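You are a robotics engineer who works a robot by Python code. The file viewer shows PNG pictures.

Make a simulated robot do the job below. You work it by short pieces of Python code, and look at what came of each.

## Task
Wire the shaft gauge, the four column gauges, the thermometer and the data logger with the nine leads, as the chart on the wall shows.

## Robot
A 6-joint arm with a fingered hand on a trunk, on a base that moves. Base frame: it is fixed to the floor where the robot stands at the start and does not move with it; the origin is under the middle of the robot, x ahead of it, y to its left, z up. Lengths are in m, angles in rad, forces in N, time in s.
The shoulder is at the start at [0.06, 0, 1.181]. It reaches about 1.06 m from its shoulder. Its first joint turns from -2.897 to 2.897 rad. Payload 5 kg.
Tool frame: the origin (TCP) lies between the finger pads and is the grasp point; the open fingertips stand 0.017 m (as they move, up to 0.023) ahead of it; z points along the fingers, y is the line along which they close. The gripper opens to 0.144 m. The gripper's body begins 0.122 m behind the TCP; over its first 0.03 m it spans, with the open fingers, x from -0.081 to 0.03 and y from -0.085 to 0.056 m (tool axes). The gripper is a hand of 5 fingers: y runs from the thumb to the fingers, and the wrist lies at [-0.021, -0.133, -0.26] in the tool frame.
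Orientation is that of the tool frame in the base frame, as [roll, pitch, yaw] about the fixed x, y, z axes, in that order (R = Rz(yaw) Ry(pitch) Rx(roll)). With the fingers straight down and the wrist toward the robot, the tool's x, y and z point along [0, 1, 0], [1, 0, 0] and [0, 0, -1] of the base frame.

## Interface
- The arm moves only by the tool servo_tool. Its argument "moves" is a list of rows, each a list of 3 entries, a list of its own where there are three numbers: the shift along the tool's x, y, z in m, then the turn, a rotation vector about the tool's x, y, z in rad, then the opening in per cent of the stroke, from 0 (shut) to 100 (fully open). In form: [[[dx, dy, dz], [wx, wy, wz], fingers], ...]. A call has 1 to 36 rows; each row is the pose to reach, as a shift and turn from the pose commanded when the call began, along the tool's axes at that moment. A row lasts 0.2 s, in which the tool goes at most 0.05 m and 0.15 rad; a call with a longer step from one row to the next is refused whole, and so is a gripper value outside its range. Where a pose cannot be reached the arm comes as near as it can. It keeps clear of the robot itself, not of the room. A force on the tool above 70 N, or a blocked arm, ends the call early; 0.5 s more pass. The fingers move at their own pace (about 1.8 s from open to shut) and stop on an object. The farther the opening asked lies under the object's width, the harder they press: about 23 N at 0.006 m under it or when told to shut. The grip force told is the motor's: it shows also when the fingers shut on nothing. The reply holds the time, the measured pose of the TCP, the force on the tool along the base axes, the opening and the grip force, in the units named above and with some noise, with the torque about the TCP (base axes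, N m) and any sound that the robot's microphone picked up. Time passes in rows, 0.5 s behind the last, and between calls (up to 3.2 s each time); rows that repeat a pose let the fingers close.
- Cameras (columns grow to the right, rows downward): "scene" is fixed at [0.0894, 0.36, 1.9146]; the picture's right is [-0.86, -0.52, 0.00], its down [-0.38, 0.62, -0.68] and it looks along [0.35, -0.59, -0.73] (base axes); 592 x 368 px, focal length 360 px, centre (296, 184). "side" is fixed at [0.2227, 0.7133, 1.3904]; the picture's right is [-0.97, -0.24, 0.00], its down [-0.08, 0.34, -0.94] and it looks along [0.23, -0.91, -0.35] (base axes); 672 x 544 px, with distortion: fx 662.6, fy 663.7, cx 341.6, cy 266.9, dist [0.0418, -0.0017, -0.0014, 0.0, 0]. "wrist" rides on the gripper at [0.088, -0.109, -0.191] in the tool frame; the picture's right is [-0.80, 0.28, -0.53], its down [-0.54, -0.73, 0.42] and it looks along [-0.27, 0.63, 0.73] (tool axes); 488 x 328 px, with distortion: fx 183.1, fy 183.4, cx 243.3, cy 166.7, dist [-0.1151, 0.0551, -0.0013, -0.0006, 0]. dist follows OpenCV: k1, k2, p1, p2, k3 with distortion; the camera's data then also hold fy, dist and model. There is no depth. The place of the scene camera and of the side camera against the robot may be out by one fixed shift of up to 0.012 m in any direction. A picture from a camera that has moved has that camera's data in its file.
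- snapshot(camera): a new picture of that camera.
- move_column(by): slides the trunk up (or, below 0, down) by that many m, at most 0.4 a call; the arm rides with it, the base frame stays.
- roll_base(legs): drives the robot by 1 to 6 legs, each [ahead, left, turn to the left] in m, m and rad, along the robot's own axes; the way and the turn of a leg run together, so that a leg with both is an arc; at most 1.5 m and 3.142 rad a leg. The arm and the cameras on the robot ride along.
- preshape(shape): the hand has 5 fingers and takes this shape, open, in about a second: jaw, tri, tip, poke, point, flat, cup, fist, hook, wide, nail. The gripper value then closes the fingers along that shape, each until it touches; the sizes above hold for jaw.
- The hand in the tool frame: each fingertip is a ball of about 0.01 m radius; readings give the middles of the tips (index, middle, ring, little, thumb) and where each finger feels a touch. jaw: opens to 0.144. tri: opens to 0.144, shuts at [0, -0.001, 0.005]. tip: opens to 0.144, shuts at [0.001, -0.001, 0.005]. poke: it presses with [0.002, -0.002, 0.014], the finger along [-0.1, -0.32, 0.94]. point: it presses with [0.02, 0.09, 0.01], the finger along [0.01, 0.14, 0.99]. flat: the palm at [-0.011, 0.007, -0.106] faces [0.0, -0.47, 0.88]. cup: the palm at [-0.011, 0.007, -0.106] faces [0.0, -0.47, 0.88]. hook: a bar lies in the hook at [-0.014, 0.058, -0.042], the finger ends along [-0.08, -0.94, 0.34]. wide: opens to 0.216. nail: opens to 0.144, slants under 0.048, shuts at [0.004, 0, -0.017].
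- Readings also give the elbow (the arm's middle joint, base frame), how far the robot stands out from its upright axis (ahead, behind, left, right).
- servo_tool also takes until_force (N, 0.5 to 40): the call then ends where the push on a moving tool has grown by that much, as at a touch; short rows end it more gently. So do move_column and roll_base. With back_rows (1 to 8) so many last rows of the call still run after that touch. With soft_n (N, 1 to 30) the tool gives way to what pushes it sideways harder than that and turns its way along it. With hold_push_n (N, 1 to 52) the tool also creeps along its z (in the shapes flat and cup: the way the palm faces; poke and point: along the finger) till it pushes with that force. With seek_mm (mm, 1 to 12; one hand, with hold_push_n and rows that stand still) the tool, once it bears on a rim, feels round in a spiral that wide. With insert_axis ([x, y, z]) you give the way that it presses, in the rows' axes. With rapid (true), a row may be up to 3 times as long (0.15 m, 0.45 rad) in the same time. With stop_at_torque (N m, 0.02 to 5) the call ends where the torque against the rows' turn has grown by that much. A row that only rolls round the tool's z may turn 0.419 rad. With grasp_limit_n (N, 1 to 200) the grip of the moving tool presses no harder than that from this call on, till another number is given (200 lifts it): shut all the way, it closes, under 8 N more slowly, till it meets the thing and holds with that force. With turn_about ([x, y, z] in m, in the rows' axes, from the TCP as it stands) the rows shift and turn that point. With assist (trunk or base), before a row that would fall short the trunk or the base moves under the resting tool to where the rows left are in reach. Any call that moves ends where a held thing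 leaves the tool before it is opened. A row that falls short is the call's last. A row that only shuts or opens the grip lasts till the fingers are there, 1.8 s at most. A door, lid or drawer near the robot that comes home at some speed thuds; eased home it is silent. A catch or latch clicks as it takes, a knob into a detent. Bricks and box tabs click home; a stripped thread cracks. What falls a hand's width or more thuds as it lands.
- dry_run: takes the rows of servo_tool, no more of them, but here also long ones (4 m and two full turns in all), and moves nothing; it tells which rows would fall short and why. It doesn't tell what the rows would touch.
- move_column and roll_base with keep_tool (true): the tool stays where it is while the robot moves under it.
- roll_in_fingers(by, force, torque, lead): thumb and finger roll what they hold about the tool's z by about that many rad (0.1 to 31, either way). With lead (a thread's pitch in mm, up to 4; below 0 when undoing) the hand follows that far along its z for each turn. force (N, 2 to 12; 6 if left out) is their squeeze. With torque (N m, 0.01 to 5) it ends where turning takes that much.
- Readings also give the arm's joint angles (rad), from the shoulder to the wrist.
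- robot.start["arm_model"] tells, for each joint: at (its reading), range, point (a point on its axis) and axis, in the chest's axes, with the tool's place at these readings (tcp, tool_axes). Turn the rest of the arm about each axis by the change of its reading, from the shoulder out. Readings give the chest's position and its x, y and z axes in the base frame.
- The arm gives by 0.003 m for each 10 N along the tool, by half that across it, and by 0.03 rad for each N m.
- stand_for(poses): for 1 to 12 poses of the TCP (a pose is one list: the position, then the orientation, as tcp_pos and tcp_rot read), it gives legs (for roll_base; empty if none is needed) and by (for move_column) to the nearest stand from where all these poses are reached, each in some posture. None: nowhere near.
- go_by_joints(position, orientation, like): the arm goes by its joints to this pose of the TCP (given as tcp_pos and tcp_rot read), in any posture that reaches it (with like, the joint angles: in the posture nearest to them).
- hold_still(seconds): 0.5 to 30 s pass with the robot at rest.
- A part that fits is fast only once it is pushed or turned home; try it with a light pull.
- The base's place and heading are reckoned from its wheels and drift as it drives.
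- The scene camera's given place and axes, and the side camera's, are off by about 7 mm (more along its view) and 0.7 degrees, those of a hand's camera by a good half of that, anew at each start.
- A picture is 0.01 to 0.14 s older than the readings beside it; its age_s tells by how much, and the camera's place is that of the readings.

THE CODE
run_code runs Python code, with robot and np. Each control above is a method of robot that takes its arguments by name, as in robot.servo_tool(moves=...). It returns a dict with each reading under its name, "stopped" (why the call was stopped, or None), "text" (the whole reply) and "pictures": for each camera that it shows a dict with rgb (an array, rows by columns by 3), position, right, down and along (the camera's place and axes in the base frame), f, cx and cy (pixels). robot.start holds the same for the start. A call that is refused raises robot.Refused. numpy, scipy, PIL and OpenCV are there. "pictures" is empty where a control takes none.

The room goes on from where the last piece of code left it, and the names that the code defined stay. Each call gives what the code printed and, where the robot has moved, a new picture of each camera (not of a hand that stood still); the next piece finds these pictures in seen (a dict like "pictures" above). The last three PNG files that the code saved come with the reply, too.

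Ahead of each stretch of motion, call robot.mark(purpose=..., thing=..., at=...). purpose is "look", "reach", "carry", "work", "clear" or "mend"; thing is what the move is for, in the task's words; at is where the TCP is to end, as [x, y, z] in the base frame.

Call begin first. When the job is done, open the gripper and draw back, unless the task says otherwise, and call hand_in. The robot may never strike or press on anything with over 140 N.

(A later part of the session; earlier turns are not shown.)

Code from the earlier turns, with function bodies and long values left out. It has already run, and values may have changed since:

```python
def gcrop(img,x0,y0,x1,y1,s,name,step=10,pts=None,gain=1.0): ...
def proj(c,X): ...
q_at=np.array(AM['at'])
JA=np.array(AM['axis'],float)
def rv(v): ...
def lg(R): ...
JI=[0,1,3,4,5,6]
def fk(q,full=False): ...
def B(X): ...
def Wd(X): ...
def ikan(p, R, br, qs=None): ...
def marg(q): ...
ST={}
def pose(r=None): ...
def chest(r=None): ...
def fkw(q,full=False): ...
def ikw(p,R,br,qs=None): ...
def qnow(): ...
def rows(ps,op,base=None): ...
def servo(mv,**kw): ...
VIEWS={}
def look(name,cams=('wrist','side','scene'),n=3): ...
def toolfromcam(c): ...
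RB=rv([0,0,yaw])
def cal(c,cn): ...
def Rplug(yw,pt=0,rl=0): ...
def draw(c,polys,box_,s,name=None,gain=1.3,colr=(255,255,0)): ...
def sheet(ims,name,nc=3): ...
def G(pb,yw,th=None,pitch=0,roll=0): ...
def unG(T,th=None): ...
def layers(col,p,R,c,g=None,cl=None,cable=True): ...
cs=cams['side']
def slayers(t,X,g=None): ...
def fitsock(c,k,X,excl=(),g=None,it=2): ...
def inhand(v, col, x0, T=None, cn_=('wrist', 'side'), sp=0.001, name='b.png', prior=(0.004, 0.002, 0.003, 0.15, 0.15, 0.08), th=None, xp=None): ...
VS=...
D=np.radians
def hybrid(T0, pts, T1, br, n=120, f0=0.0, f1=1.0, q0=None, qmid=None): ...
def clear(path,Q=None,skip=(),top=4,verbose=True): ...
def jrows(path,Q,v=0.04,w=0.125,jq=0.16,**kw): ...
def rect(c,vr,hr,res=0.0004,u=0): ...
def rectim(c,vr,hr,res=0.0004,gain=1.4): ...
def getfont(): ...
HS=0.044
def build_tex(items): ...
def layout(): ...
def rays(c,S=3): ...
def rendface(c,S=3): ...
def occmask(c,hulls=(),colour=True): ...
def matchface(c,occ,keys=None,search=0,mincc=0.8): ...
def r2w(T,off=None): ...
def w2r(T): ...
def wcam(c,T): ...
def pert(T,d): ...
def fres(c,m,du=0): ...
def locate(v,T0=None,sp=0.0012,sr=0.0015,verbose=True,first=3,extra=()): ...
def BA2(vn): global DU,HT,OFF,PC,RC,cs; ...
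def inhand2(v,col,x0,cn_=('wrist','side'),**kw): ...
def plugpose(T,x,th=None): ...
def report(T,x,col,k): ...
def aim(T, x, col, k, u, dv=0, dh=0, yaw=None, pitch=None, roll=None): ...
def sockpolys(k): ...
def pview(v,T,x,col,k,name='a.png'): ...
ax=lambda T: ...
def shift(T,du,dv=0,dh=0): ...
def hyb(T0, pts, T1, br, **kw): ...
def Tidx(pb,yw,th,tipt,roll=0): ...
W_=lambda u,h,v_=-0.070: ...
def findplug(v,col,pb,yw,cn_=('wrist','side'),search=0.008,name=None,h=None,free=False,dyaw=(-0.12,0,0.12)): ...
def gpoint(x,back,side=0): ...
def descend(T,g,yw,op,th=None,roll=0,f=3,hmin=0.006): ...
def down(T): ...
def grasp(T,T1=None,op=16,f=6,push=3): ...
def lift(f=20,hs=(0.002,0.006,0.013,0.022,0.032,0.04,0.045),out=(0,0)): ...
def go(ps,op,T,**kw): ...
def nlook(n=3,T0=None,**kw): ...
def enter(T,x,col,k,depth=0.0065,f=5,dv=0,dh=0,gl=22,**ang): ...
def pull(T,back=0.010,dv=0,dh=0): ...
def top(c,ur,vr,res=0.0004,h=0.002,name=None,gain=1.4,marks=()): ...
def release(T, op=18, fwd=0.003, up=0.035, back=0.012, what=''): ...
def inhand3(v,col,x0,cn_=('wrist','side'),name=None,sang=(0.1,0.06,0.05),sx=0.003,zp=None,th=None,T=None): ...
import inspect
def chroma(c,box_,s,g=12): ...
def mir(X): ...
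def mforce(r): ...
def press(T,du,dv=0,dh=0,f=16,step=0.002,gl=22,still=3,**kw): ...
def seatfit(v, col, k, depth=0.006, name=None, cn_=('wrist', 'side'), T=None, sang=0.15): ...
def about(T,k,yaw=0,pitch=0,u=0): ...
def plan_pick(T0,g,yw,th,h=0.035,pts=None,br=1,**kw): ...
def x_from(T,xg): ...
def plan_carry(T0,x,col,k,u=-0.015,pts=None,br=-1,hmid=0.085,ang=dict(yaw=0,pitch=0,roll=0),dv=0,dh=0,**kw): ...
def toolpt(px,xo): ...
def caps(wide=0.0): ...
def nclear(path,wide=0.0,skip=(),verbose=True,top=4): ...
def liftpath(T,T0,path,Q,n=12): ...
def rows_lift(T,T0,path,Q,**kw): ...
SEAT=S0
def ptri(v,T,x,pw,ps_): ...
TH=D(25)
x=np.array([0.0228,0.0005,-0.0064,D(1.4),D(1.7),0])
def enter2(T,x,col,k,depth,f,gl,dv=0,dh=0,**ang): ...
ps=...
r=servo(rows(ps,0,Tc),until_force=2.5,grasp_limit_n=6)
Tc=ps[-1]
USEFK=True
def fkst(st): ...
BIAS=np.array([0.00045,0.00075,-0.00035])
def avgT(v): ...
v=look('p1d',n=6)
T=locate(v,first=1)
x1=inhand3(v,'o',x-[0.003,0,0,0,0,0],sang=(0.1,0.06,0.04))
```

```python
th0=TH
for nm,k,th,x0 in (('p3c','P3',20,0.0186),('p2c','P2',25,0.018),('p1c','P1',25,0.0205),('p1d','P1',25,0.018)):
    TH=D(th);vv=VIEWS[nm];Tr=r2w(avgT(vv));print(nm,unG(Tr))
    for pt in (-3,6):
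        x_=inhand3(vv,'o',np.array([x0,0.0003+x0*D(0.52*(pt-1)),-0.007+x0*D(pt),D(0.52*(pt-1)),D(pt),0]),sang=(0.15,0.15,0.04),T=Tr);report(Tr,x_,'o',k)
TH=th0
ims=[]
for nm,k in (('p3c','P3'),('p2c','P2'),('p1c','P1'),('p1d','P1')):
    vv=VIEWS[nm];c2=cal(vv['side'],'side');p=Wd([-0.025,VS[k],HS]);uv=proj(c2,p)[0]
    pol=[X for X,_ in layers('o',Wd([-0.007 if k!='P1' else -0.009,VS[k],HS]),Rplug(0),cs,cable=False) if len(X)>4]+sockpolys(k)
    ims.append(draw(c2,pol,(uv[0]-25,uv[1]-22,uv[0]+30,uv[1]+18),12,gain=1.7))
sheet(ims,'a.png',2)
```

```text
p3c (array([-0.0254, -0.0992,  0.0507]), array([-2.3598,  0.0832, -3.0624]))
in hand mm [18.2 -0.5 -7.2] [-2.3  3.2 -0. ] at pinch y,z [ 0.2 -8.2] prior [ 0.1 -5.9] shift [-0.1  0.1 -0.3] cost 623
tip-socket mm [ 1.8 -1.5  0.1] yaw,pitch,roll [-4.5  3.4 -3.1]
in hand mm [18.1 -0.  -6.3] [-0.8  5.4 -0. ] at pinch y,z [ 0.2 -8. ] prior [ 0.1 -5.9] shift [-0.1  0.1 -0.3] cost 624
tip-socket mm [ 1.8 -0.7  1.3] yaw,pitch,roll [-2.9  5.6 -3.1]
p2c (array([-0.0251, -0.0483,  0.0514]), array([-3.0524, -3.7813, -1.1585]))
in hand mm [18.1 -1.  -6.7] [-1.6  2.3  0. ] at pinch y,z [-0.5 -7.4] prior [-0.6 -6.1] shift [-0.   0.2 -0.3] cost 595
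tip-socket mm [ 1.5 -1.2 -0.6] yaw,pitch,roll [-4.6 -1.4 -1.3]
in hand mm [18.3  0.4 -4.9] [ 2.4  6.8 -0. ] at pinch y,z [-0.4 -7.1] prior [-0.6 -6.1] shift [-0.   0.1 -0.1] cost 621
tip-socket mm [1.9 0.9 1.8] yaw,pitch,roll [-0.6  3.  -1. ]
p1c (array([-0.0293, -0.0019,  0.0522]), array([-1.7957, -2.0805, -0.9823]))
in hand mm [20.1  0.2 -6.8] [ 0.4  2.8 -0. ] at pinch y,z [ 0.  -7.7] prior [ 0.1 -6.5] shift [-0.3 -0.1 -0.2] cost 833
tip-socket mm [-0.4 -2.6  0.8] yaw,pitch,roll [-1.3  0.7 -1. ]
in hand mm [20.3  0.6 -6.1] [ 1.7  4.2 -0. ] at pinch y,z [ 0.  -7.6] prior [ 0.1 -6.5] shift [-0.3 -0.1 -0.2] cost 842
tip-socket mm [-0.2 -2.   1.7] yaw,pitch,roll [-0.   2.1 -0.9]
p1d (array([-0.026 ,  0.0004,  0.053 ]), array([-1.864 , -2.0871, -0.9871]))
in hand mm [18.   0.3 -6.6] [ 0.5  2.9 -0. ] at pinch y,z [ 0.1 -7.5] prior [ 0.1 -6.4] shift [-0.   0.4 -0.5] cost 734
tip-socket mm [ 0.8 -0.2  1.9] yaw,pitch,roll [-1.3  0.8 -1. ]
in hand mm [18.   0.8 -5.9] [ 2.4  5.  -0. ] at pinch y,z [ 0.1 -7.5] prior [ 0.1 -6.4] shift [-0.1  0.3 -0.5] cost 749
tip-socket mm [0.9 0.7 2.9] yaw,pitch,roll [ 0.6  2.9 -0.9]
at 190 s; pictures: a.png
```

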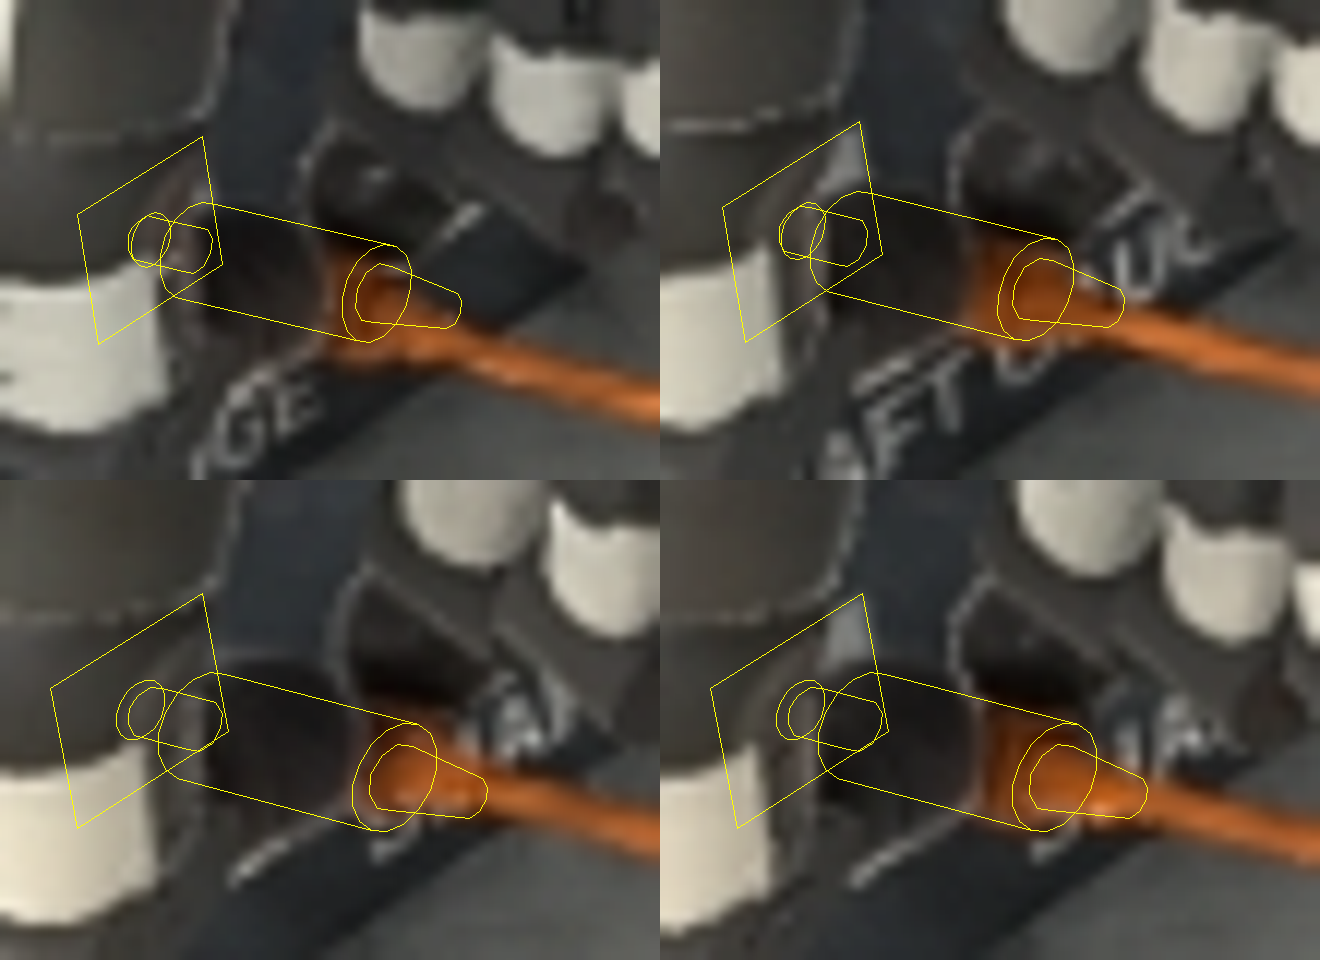

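```python
ps=[shift(Tc,-0.0014,-0.0003,-0.0005),shift(Tc,-0.001,-0.0009,-0.0016),shift(Tc,0.0008,-0.0009,-0.0016),shift(Tc,0.002,-0.0009,-0.0016)]
r=servo(rows(ps,0,Tc),until_force=2.5,grasp_limit_n=6);Tc=ps[-1]
v=look('p1e',n=6);T=v['T']=r2w(avgT(v));print(unG(T),unG(Tc));print(r['fingertips'][0],r['fingertips'][4])
x1=inhand3(v,'o',x1,sang=(0.1,0.06,0.04));report(T,x1,'o','P1');xs=seatfit(v,'o','P1',0.002);pview(v,T,x1,'o','P1')
```

```text
t 191.4 stop None B [-0.0208 -0.0028  0.0335] F(b) [-1.8264 -0.6037 -0.3   ] T [-0.0133 -0.0427 -0.01  ] op 0.0052 ff 4.0 q [-0.305  1.014  1.185  2.672 -1.358 -0.101]
   > touch: [[0.0002, 0.0051, -0.0091], -, -, -, [0.0007, -0.0063, -0.0083]]
   > joints allow a turn about the tool's z of: [0.175, -5.236]
(array([-0.0232, -0.0005,  0.0507]), array([-1.7585, -2.0787, -0.9518])) (array([-0.0242,  0.0018,  0.05  ]), array([-1.9305, -2.1746, -1.0542]))
[0.0045, 0.0114, -0.0159] [0.0025, -0.0149, -0.0179]
in hand mm [16.4  0.5 -6.8] [ 1.8  2.7 -0. ] at pinch y,z [ 0.  -7.6] prior [ 0.1 -6.4] shift [-0.1  0.2 -0.5] cost 649
tip-socket mm [ 2.  -0.6 -0.6] yaw,pitch,roll [ 0.1  0.6 -0.9]
seat depth mm 2.1 of 9.1 yaw,pitch [2.3 3.1] shifts [ 0.  -0.1  0.1 -0.   0.1 -0.2] cost 720
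at 191 s; pictures: scene, wrist, side, a.png
```

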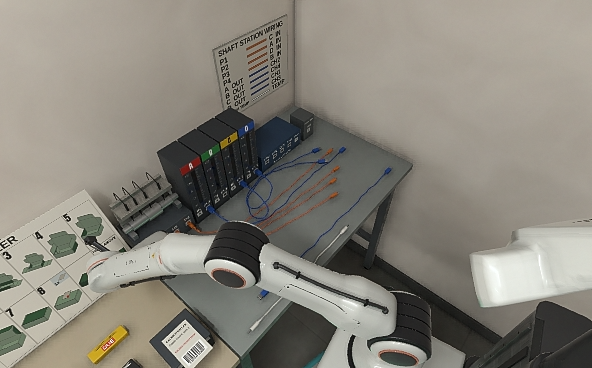

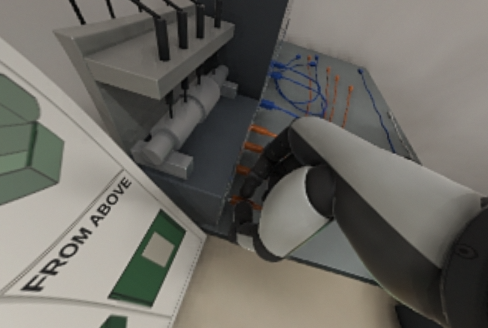

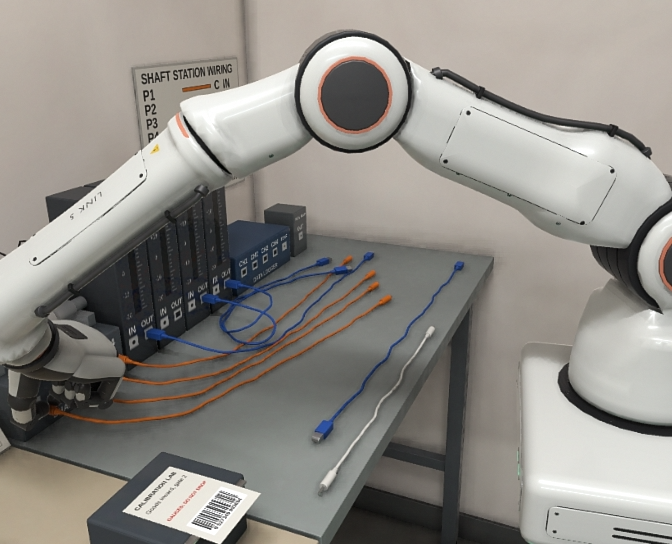

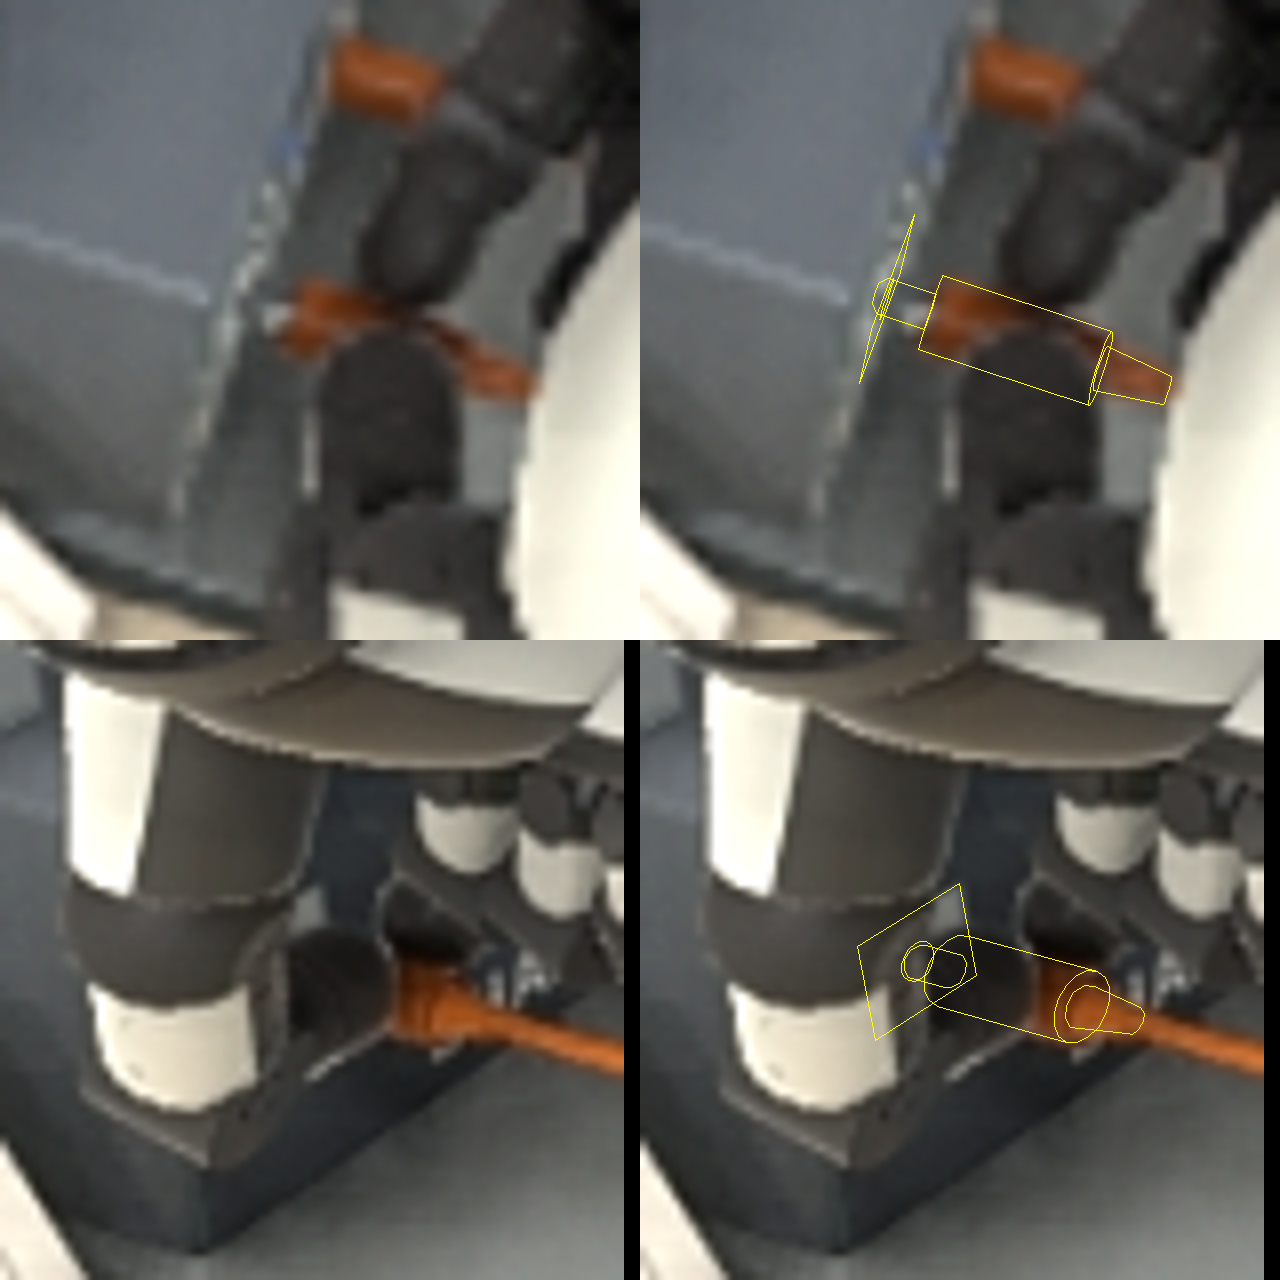

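```python
robot.mark(purpose='work',thing='orange lead plug in P1',at=[float(a) for a in shift(T,0.008)[0]])
ps=[Tc,Tc]+[shift(Tc,a,b*0.0011,b*0.0008) for a,b in ((0.002,0.3),(0.005,0.8),(0.008,1),(0.0105,1),(0.0105,1))]
r=servo(rows(ps,0,Tc),until_force=12,grasp_limit_n=19);print('F mean(b)',mforce(r).round(1),r['fingertips'][0],r['fingertips'][4]);Tc=ps[-1]
v=look('p1f',n=6);T=v['T']=r2w(avgT(v));print(unG(T),unG(Tc))
xs=seatfit(v,'o','P1',0.007,name='b.png');pview(v,T,x1,'o','P1')
```

```text
t 193.0 stop None B [-0.0127 -0.0015  0.0328] F(b) [-12.8578  -0.6909  -0.4   ] T [-0.0167 -0.0838  0.01  ] op 0.0039 ff 19.1 q [-0.3    1.04   1.136  2.684 -1.374 -0.117]
   > touch: [[0.0008, 0.0053, -0.0089], -, -, -, [0.0009, -0.006, -0.0099]]
   > joints allow a turn about the tool's z of: [0.175, -4.363]
F mean(b) [-12.9  -0.7  -0.4] [0.0063, 0.0116, -0.0154] [0.0013, -0.0134, -0.0178]
(array([-0.0157, -0.0002,  0.0504]), array([-1.956 , -2.0785, -0.9641])) (array([-0.0137,  0.0029,  0.0508]), array([-1.9305, -2.1746, -1.0542]))
seat depth mm 6.7 of 9.1 yaw,pitch [2.3 4.6] shifts [-0.  -0.   0.1  0.   0.1 -0.2] cost 458
at 193 s; pictures: scene, wrist, side, b.png, a.png
```

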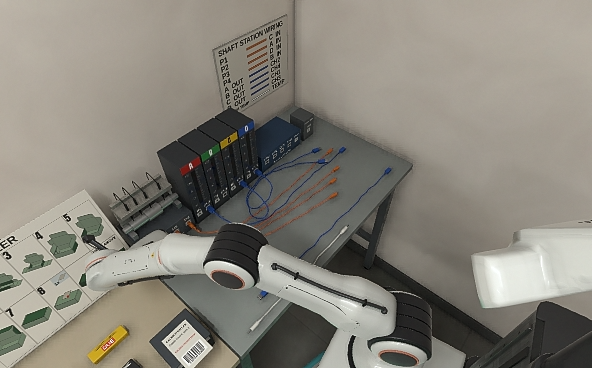

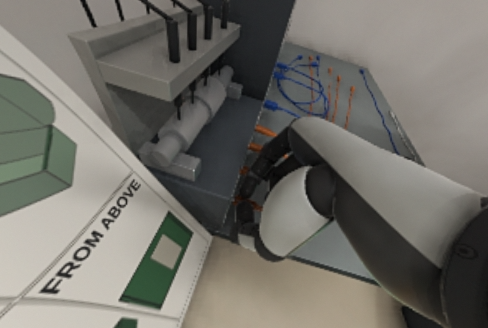

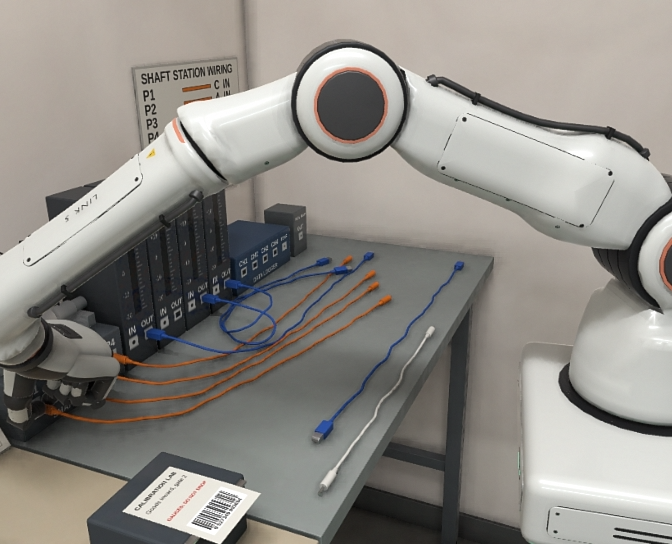

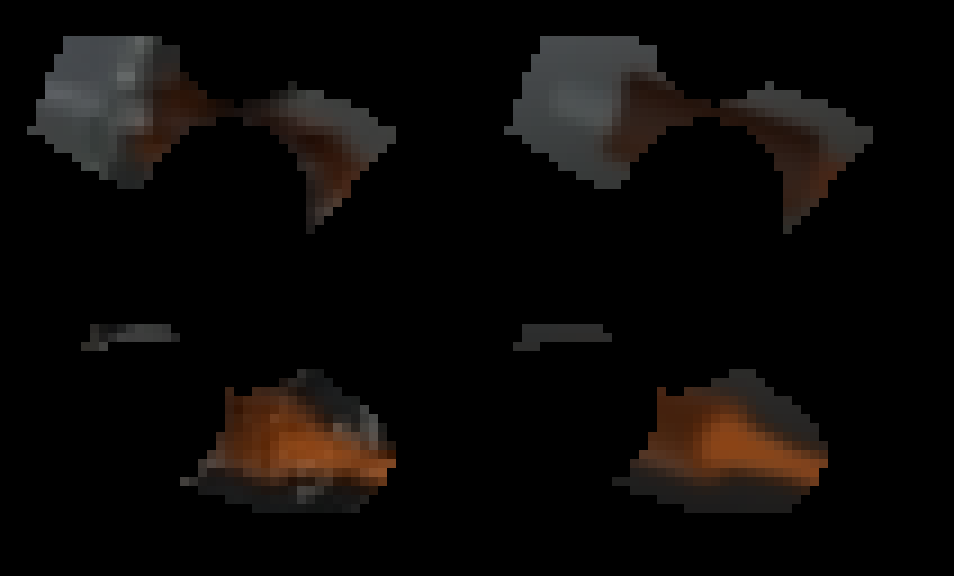

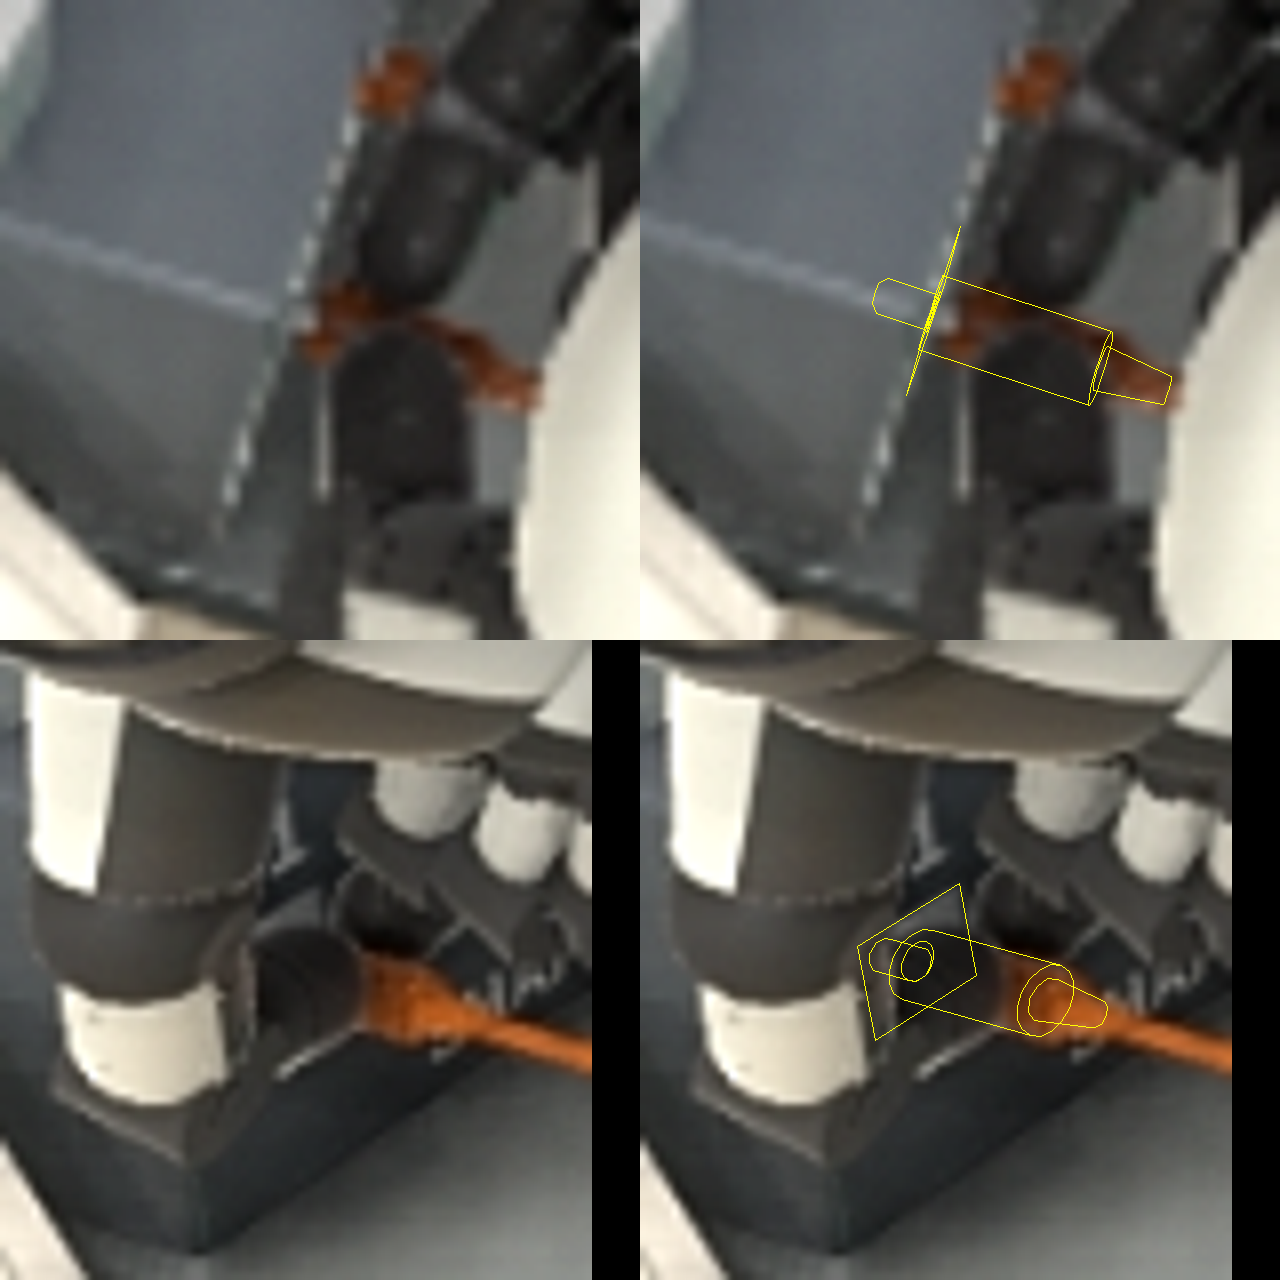

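```python
ps=[shift(Tc,a,b*0.0009,b*0.0014) for a,b in ((0.0005,1),(0.002,1),(0.0025,1))]
r=servo(rows(ps,0,Tc),grasp_limit_n=20);print('F mean(b)',mforce(r).round(1),r['fingertips'][0],r['fingertips'][4]);Tc=ps[-1]
v=look('p1g',n=6);T=v['T']=r2w(avgT(v));print(unG(T),unG(Tc))
xs=seatfit(v,'o','P1',0.008,name='b.png')
```

```text
t 194.0 stop None B [-0.0114 -0.0005  0.0324] F(b) [-8.2421 -2.2643 -0.9   ] T [ 0.0047 -0.0904 -0.02  ] op 0.0028 ff 19.8 q [-0.3    1.047  1.119  2.69  -1.382 -0.122]
   > touch: [[0.0058, 0.0053, -0.0083], -, -, -, [0.0027, -0.0059, -0.009]]
   > joints allow a turn about the tool's z of: [0.175, -4.363]
   > heard: snap
F mean(b) [-8.2 -2.3 -0.9] [0.0059, 0.0125, -0.0154] [0.0018, -0.0128, -0.0172]
(array([-0.0132,  0.0007,  0.0506]), array([-1.9343, -2.0884, -0.9604])) (array([-0.0112,  0.0038,  0.0522]), array([-1.9305, -2.1746, -1.0542]))
seat depth mm 8.6 of 9.1 yaw,pitch [-0.2  0.8] shifts [ 0.1  0.1 -0.1 -0.   0.1 -0.3] cost 450
at 194 s; pictures: scene, wrist, side, b.png
```

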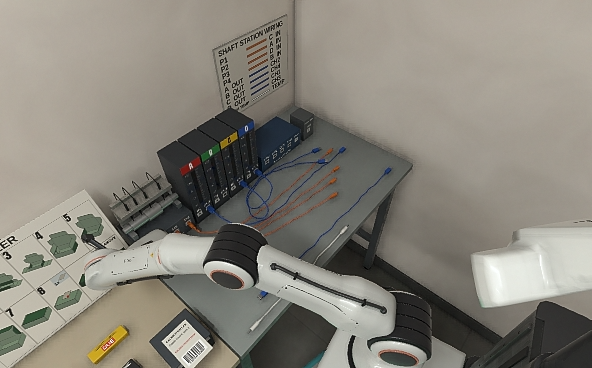

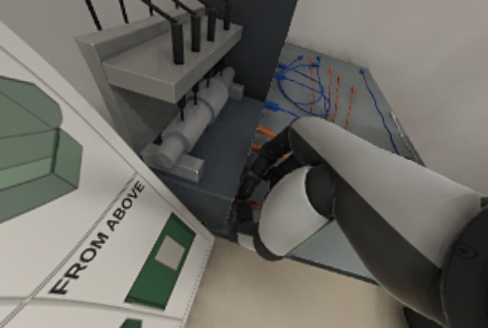

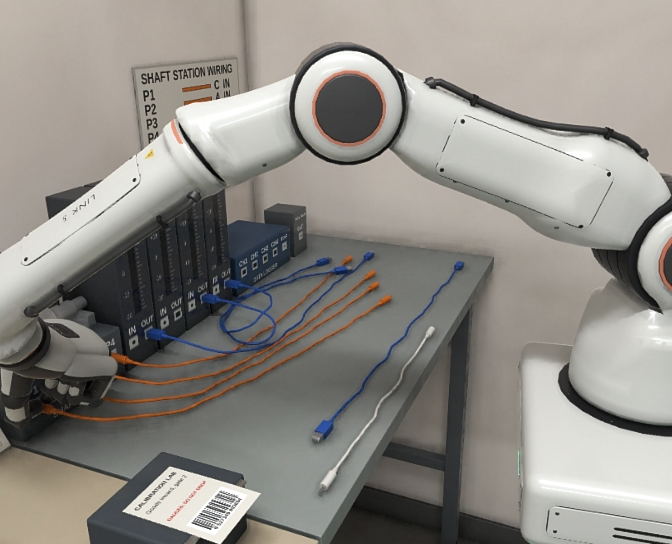

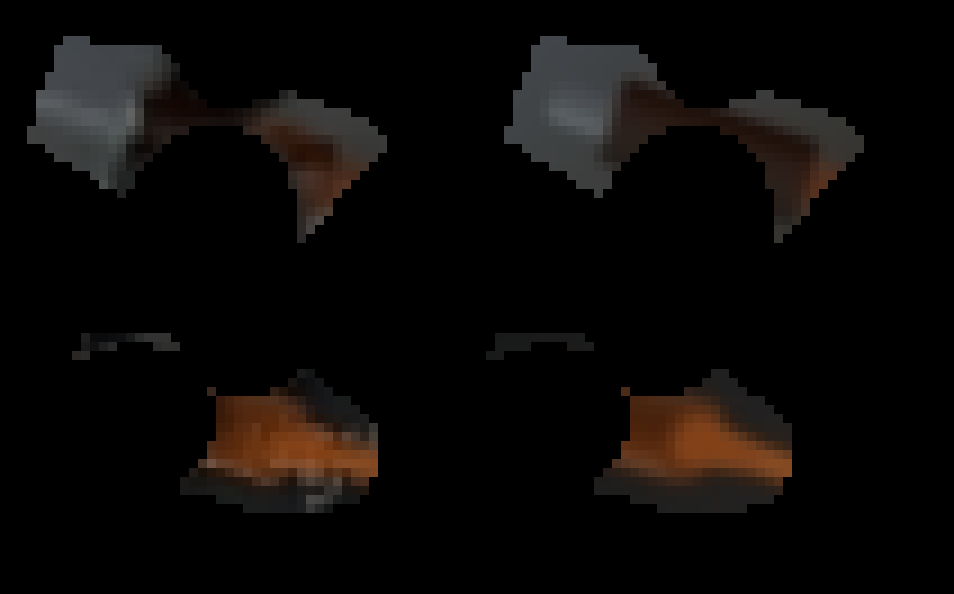

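```python
f=pull(Tc,0.008,-0.0012,-0.0004);f=mforce(ST)[0];print('pull',f)
assert f>2.5
Tp=r2w(pose());Tb=release(Tp,op=16,fwd=0.002,what='orange lead plug in P1');SEAT['P1']='o'
TH=D(28)
xL=findplug(VIEWS['L7pre'],'b',(-0.363,-0.133),D(89),search=0);g=gpoint(xL,0.022)
for h in (0.035,0.009): print(ikw(*w2r(G([*g,h],xL[2]-D(3))),1))
print(robot.start['arm_model'])
ps,T1=plan_pick(Tb,g,xL[2]-D(3),TH,pts=[[-0.18,-0.075,0.095],[-0.34,-0.145,0.066]])
```

```text
t 195.1 stop None B [-0.0127 -0.0021  0.0346] F(b) [ 6.4451  0.2467 -2.4   ] T [-0.0261  0.0971 -0.04  ] op 0.0021 ff 20.0 q [-0.302  1.028  1.152  2.679 -1.368 -0.113]
   > mean force: [6.3, -0.54, -1.72]
   > touch: [[0.0044, 0.0052, -0.0071], -, -, -, [0.0036, -0.0063, -0.0077]]
   > joints allow a turn about the tool's z of: [0.175, -4.538]
pull 6.304308705981952
t 196.8 stop None B [-0.0252  0.0002  0.0709] F(b) [-0.2783  0.461   0.1   ] T [-0.0131  0.0181 -0.01  ] op 0.0238 ff 0.1 q [-0.311  0.942  1.216  2.698 -1.395 -0.117]
   > joints allow a turn about the tool's z of: [0.175, -2.094]
plug front [-0.3624 -0.1343  0.0042] yaw,pitch,roll [89.1  0.   0. ] cost 1298 n [1009, 614]
[ 0.6309  0.3575  0.      2.6307  1.8296  0.8285 -2.4419]
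[ 0.6306  0.4649  0.      2.6053  1.8957  0.8764 -2.5625]
{'at': [2.16718, 0.75747, 0.0, 0.82955, -0.38048, 2.43351, -3.00842], 'range': [[-2.86234, 2.86234], [-1.46608, 2.05949], [0.0, 0.0], [0.03491, 2.56563], [-2.86234, 2.86234], [-2.86234, 2.86234], [-3.00197, 3.00197]], 'point': [[0.0614, 0.0013, -0.1715], [0.0617, 0.0016, 0.0002], [0.0208, -0.0587, 0.0774], [-0.0905, -0.2228, 0.2308], [-0.1645, -0.3319, 0.268], [-0.3212, -0.5627, 0.264], [-0.2793, -0.5631, 0.2079]], 'axis': [[-0.0014, -0.0013, -1.0], [0.8274, -0.5616, -0.0004], [0.0, 0.0, 0.0], [0.8274, -0.5616, -0.0004], [-0.5616, -0.8273, -0.0145], [0.3868, -0.8614, -0.3291], [0.598, -0.0059, -0.8014]], 'slides': [False, False, False, False, False, False, False], 'tcp': [-0.189, -0.5429, 0.0031], 'tool_axes': [[0.0052, 1.0, -0.0034], [1.0, -0.0052, -0.0047], [-0.0047, -0.0034, -1.0]]}
clear [(('thumb', 'gauge'), 0.02, 0), (('idx', 'gauge'), 0.021, 0), (('dip', 'gauge'), 0.026, 0), (('lit', 'table'), 0.031, 119)]
q end [ 0.63  0.36  0.    2.63  1.83  0.83 -2.44] qmin [-0.31  0.17  0.    1.23  1.83 -1.39 -2.44] qmax [ 0.63  0.93  0.    2.64  2.7   0.83 -0.11]
19 rows would fall short: row 16, 17, 18, 19 (row 16: joint 3 at its end (1 is at the shoulder); short by 0.023 m and 0.07 rad; no clear posture reaches the last pose from here; it does with the base 0.0 m ah
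at 197 s; pictures: scene, wrist, side
```

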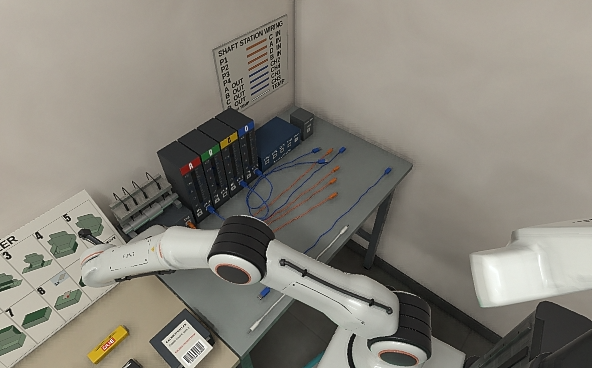

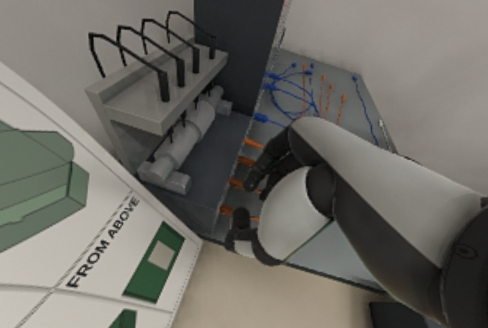

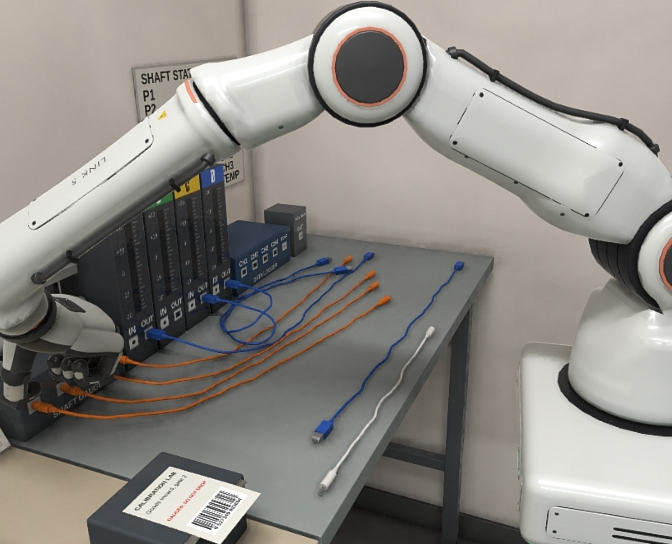

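```python
v=look('map1',n=12);T=v['T']=r2w(avgT(v))
c2=cal(v['side'],'side');c1=cal(v['scene'],'scene')
top(c2,(-0.47,0.02),(0.05,-0.98),0.0008,h=0.003,name='a.png',gain=1.3)
top(c1,(-0.47,0.02),(0.05,-0.98),0.0008,h=0.003,name='b.png',gain=1.5)
gcrop(v['side']['rgb'],210,240,480,370,5,'c.png',step=20,gain=1.3)
```

```text
at 197 s; pictures: a.png, b.png, c.png
```

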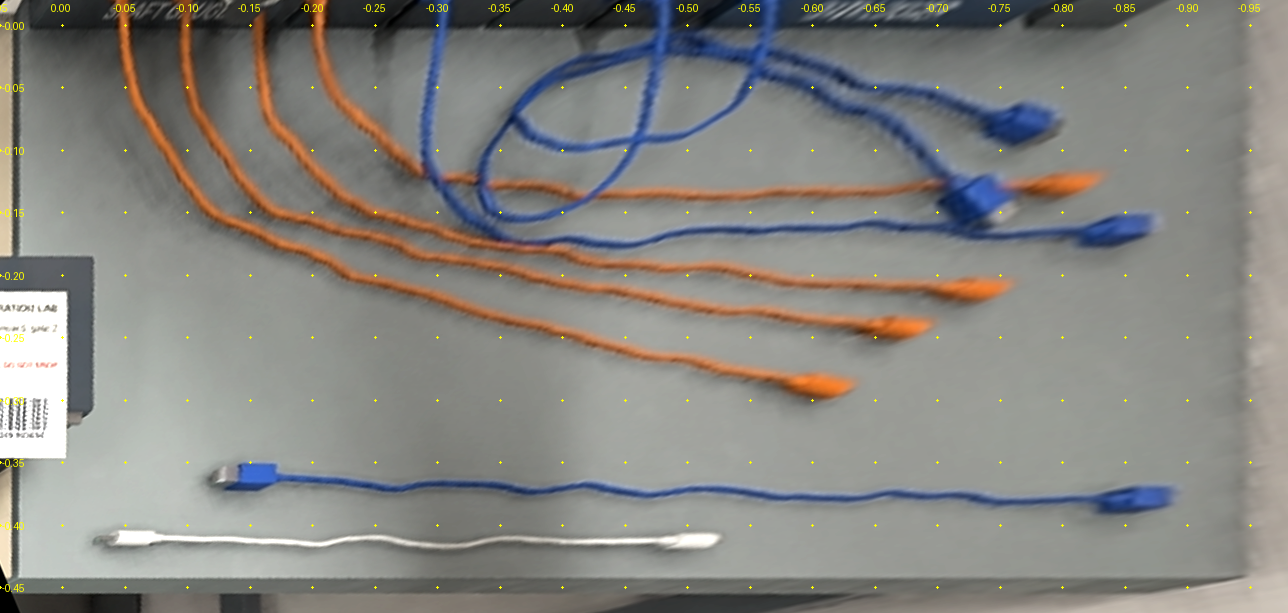

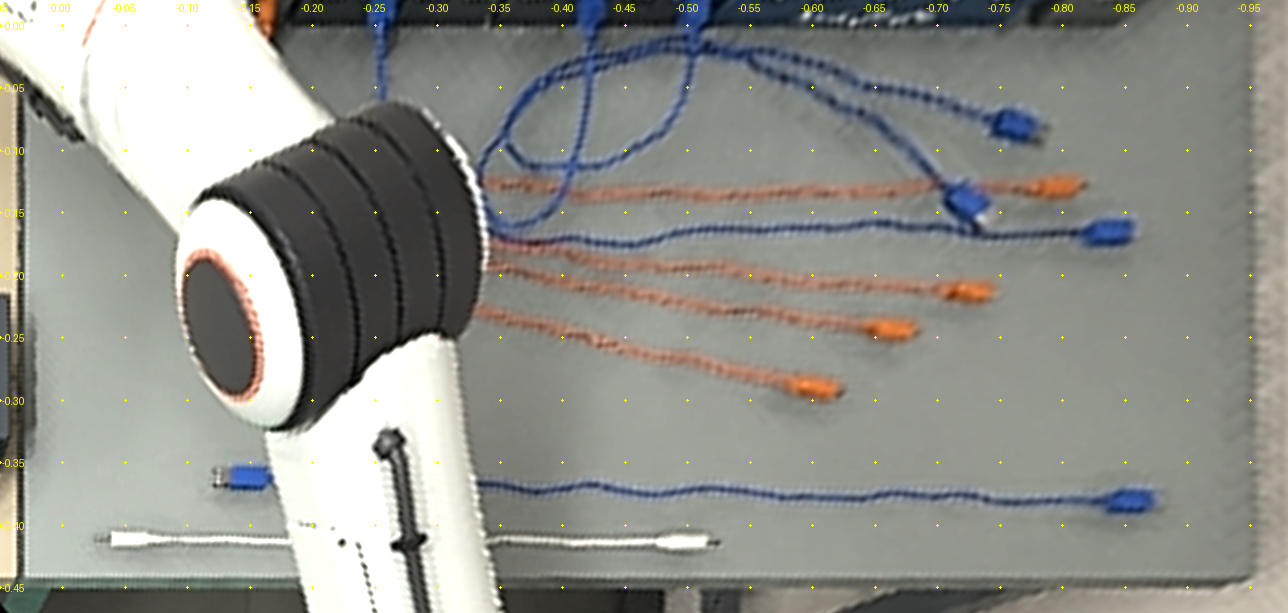

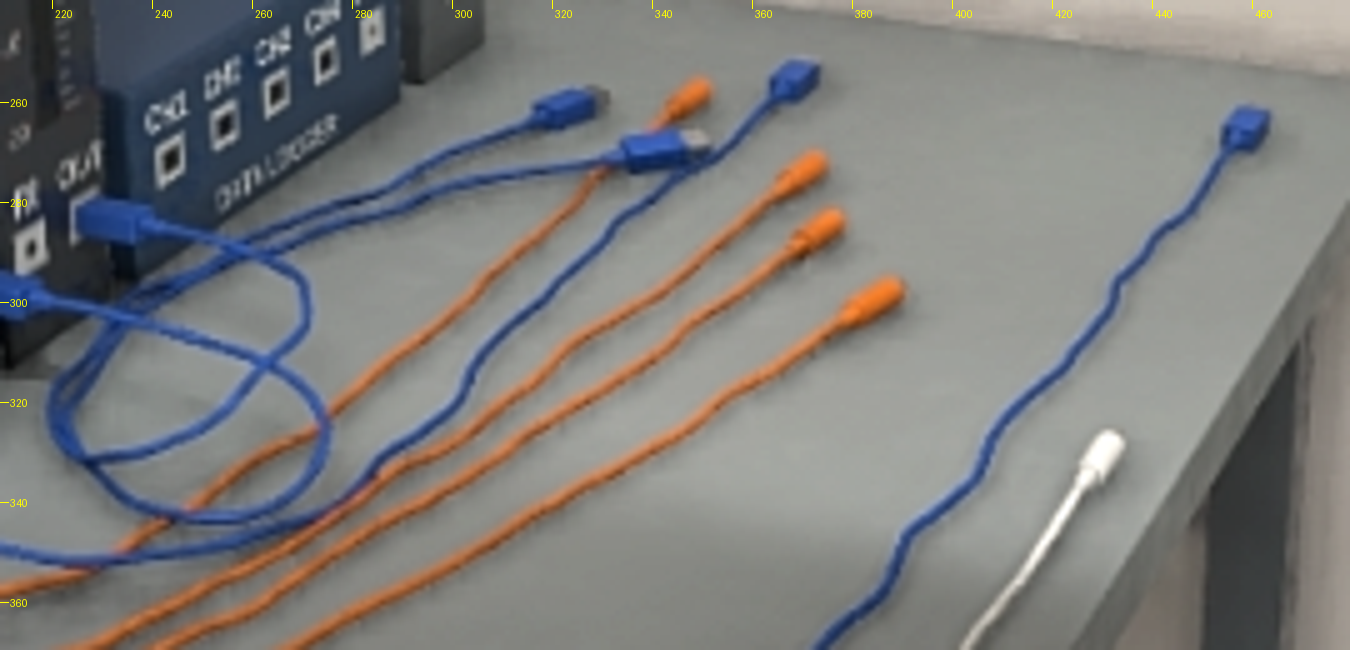

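```python
PL={'L8':(-0.3624,-0.1343,89),'R1':(-0.083,-0.777,-100),'R2':(-0.15,-0.735,-143),'R3':(-0.128,-0.808,-89),'R4':(-0.164,-0.853,-88),'R5':(-0.213,-0.74,-91),'R6':(-0.244,-0.678,-95),'R7':(-0.291,-0.617,-100),'R8':(-0.379,-0.87,-88),'R9':(-0.414,-0.515,-90)}
poses={}
for k,(a,b,y) in PL.items():
    g=gpoint([a,b,D(y)],0.023);poses[k]=G([*g,0.01],D(y-3),D(28))
for k in ('AI','BI','BO','CI','DI','CH1','CH2','CH3','CH4','TEMP','RT'): poses[k]=G([-0.02,VS[k],0.05],D(-3),D(28))
c0,C0=chest();print(B(c0),B(c0+C0@[0.0617,0,0]))
def standq(su,sv,dz,hd,P=poses):
    C=RB@rv([0,0,hd]);c=Wd([su,sv,B(c0)[2]+dz])-C@[0.0617,0.0016,0];out={}
    for k,(p,R) in P.items(): out[k]=[ikan(C.T@(p-c),C.T@R,br,None) for br in (1,-1)]
    return out
res=[]
for su in (-0.6,-0.63,-0.66,-0.7,-0.74):
  for sv in (-0.36,-0.42,-0.48,-0.54,-0.6):
    for dz in (0,-0.06,-0.12,-0.18):
        o=standq(su,sv,dz,0);m={k:max(marg(q) for q in qs) for k,qs in o.items()};k=min(m,key=m.get);res.append((round(m[k],2),su,sv,dz,k))
for r_ in sorted(res)[::-1][:20]: print(r_)
```

```text
[-0.7987 -0.1757  0.3194] [-0.7379 -0.1657  0.3193]
(0.15, -0.63, -0.6, -0.18, 'L8')
(0.12, -0.6, -0.6, -0.18, 'L8')
(0.05, -0.66, -0.6, -0.12, 'R8')
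(0.03, -0.63, -0.6, -0.12, 'R8')
(0.01, -0.6, -0.6, -0.12, 'R8')
(0.01, -0.66, -0.54, -0.12, 'L8')
(-0.01, -0.63, -0.54, -0.18, 'L8')
(-0.02, -0.66, -0.54, -0.06, 'R6')
(-0.03, -0.63, -0.54, -0.12, 'L8')
(-0.04, -0.6, -0.54, -0.18, 'L8')
(-0.05, -0.63, -0.54, -0.06, 'R6')
(-0.05, -0.63, -0.6, -0.06, 'R8')
(-0.05, -0.66, -0.6, 0, 'R5')
(-0.07, -0.6, -0.54, -0.12, 'L8')
(-0.07, -0.6, -0.6, -0.06, 'R5')
(-0.07, -0.66, -0.54, 0, 'R6')
(-0.08, -0.6, -0.54, -0.06, 'R6')
(-0.08, -0.66, -0.6, -0.06, 'R8')
(-0.08, -0.66, -0.6, -0.18, 'R1')
(-0.1, -0.6, -0.54, 0, 'R5')
at 197 s; pictures: none, as the robot has not moved
```

```python
def show(su,sv,dz,P=poses):
    print('stand',su,sv,dz)
    for k,qs in standq(su,sv,dz,0,P).items():
        print(' ',k.ljust(4),*[(None if q is None else (q[JI].round(2).tolist(),round(marg(q),2))) for q in qs])
show(-0.63,-0.6,-0.18);show(-0.66,-0.42,-0.06)
print(JA[4:],q_at)
```

```text
stand -0.63 -0.6 -0.18
  L8   ([-1.19, -0.0, 2.42, -1.57, 0.56, 2.53], 0.15) ([-1.19, -0.0, 2.42, 1.86, -0.56, -0.32], 0.15)
  R1   ([0.07, 0.96, 0.95, -1.35, 2.58, 2.4], 0.28) ([0.07, 0.96, 0.95, -2.4, -2.58, 1.36], 0.28)
  R2   ([0.22, 0.92, 1.02, -0.92, 2.62, 2.99], 0.01) ([0.22, 0.92, 1.02, -1.91, -2.62, 2.0], 0.25)
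  R3   ([0.08, 0.72, 1.36, -1.17, 2.16, 2.58], 0.42) ([0.08, 0.72, 1.36, -2.81, -2.16, 0.94], 0.05)
  R4   ([0.16, 0.63, 1.51, -1.15, 2.02, 2.62], 0.39) ([0.16, 0.63, 1.51, -2.94, -2.02, 0.82], -0.08)
  R5   ([-0.02, 0.51, 1.7, -1.0, 2.03, 2.82], 0.19) ([-0.02, 0.51, 1.7, -2.79, -2.03, 1.03], 0.07)
  R6   ([-0.11, 0.47, 1.77, -0.9, 2.05, 2.94], 0.06) ([-0.11, 0.47, 1.77, -2.67, -2.05, 1.17], 0.19)
  R7   ([-0.21, 0.41, 1.87, -0.76, 2.03, 3.1], -0.1) ([-0.21, 0.41, 1.87, -2.55, -2.03, 1.31], 0.31)
  R8   ([0.29, 0.15, 2.24, -1.06, 1.66, 2.82], 0.18) ([0.29, 0.15, 2.24, 3.09, -1.66, 0.68], -0.22)
  R9   ([-0.59, 0.2, 2.16, -0.55, 1.9, -2.97], 0.03) ([-0.59, 0.2, 2.16, -2.47, -1.9, 1.39], 0.39)
  AI   ([-0.84, 0.97, 0.83, -1.4, 2.01, 2.03], 0.48) ([-0.84, 0.97, 0.83, 3.07, -2.01, 0.22], -0.21)
  BI   ([-0.76, 0.75, 1.21, -1.31, 1.77, 2.19], 0.81) ([-0.76, 0.75, 1.21, 2.93, -1.77, 0.15], -0.07)
  BO   ([-0.72, 0.67, 1.34, -1.29, 1.69, 2.24], 0.76) ([-0.72, 0.67, 1.34, 2.87, -1.69, 0.12], -0.01)
  CI   ([-0.67, 0.59, 1.46, -1.28, 1.6, 2.28], 0.72) ([-0.67, 0.59, 1.46, 2.82, -1.6, 0.09], 0.05)
  DI   ([-0.55, 0.47, 1.65, -1.27, 1.45, 2.32], 0.68) ([-0.55, 0.47, 1.65, 2.71, -1.45, 0.01], 0.16)
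  CH1  ([-0.38, 0.36, 1.82, -1.28, 1.26, 2.34], 0.67) ([-0.38, 0.36, 1.82, 2.57, -1.26, -0.1], 0.3)
  CH2  ([-0.3, 0.32, 1.88, -1.28, 1.19, 2.33], 0.67) ([-0.3, 0.32, 1.88, 2.51, -1.19, -0.16], 0.36)
  CH3  ([-0.21, 0.29, 1.92, -1.29, 1.11, 2.32], 0.65) ([-0.21, 0.29, 1.92, 2.45, -1.11, -0.22], 0.41)
  CH4  ([-0.12, 0.27, 1.94, -1.3, 1.03, 2.3], 0.62) ([-0.12, 0.27, 1.94, 2.4, -1.03, -0.29], 0.47)
  TEMP ([-0.03, 0.27, 1.95, -1.3, 0.95, 2.28], 0.61) ([-0.03, 0.27, 1.95, 2.35, -0.95, -0.36], 0.51)
  RT   ([0.15, 0.28, 1.94, -1.28, 0.81, 2.22], 0.63) ([0.15, 0.28, 1.94, 2.28, -0.81, -0.5], 0.58)
stand -0.66 -0.42 -0.06
  L8   ([-0.72, 0.12, 2.81, -3.01, 0.68, -2.68], -0.24) ([-0.72, 0.12, 2.81, 0.48, -0.68, 0.81], -0.24)
  R1   None None
  R2   None None
  R3   ([0.34, 1.1, 0.99, -1.22, 1.98, 2.5], 0.51) ([0.34, 1.1, 0.99, -3.06, -1.98, 0.66], -0.19)
  R4   ([0.41, 1.03, 1.12, -1.2, 1.85, 2.53], 0.47) ([0.41, 1.03, 1.12, 3.11, -1.85, 0.56], -0.25)
  R5   ([0.28, 0.84, 1.49, -1.06, 1.75, 2.79], 0.21) ([0.28, 0.84, 1.49, -3.12, -1.75, 0.73], -0.26)
  R6   ([0.21, 0.76, 1.63, -0.96, 1.74, 2.92], 0.08) ([0.21, 0.76, 1.63, -3.04, -1.74, 0.84], -0.18)
  R7   ([0.13, 0.68, 1.8, -0.84, 1.69, 3.07], -0.06) ([0.13, 0.68, 1.8, -2.95, -1.69, 0.95], -0.09)
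  R8   ([0.62, 0.62, 1.9, -1.17, 1.36, 2.86], 0.14) ([0.62, 0.62, 1.9, 2.74, -1.36, 0.48], 0.13)
  R9   ([-0.15, 0.41, 2.28, -0.68, 1.43, -2.99], 0.01) ([-0.15, 0.41, 2.28, -3.0, -1.43, 0.97], -0.14)
  AI   ([-0.61, 0.79, 1.45, -1.26, 1.39, 2.47], 0.53) ([-0.61, 0.79, 1.45, 2.67, -1.39, 0.12], 0.19)
  BI   ([-0.5, 0.69, 1.63, -1.29, 1.25, 2.53], 0.47) ([-0.5, 0.69, 1.63, 2.54, -1.25, 0.08], 0.32)
  BO   ([-0.44, 0.66, 1.7, -1.31, 1.19, 2.55], 0.45) ([-0.44, 0.66, 1.7, 2.48, -1.19, 0.06], 0.38)
  CI   ([-0.37, 0.62, 1.76, -1.34, 1.12, 2.57], 0.43) ([-0.37, 0.62, 1.76, 2.41, -1.12, 0.04], 0.45)
  DI   ([-0.23, 0.57, 1.85, -1.4, 1.0, 2.6], 0.41) ([-0.23, 0.57, 1.85, 2.28, -1.0, -0.01], 0.59)
  CH1  ([-0.03, 0.54, 1.89, -1.47, 0.84, 2.6], 0.4) ([-0.03, 0.54, 1.89, 2.11, -0.84, -0.1], 0.67)
  CH2  ([0.06, 0.55, 1.89, -1.5, 0.78, 2.59], 0.41) ([0.06, 0.55, 1.89, 2.04, -0.78, -0.15], 0.67)
  CH3  ([0.15, 0.56, 1.88, -1.52, 0.72, 2.57], 0.43) ([0.15, 0.56, 1.88, 1.99, -0.72, -0.2], 0.69)
  CH4  ([0.23, 0.57, 1.84, -1.53, 0.65, 2.55], 0.46) ([0.23, 0.57, 1.84, 1.94, -0.65, -0.26], 0.72)
  TEMP ([0.31, 0.6, 1.8, -1.53, 0.6, 2.5], 0.5) ([0.31, 0.6, 1.8, 1.92, -0.6, -0.33], 0.76)
  RT   ([0.46, 0.67, 1.68, -1.46, 0.5, 2.37], 0.63) ([0.46, 0.67, 1.68, 1.93, -0.5, -0.52], 0.89)
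[[-0.5616 -0.8273 -0.0145]
 [ 0.3868 -0.8614 -0.3291]
 [ 0.598  -0.0059 -0.8014]] [ 2.1672  0.7575  0.      0.8296 -0.3805  2.4335 -3.0084]
at 197 s; pictures: none, as the robot has not moved
```

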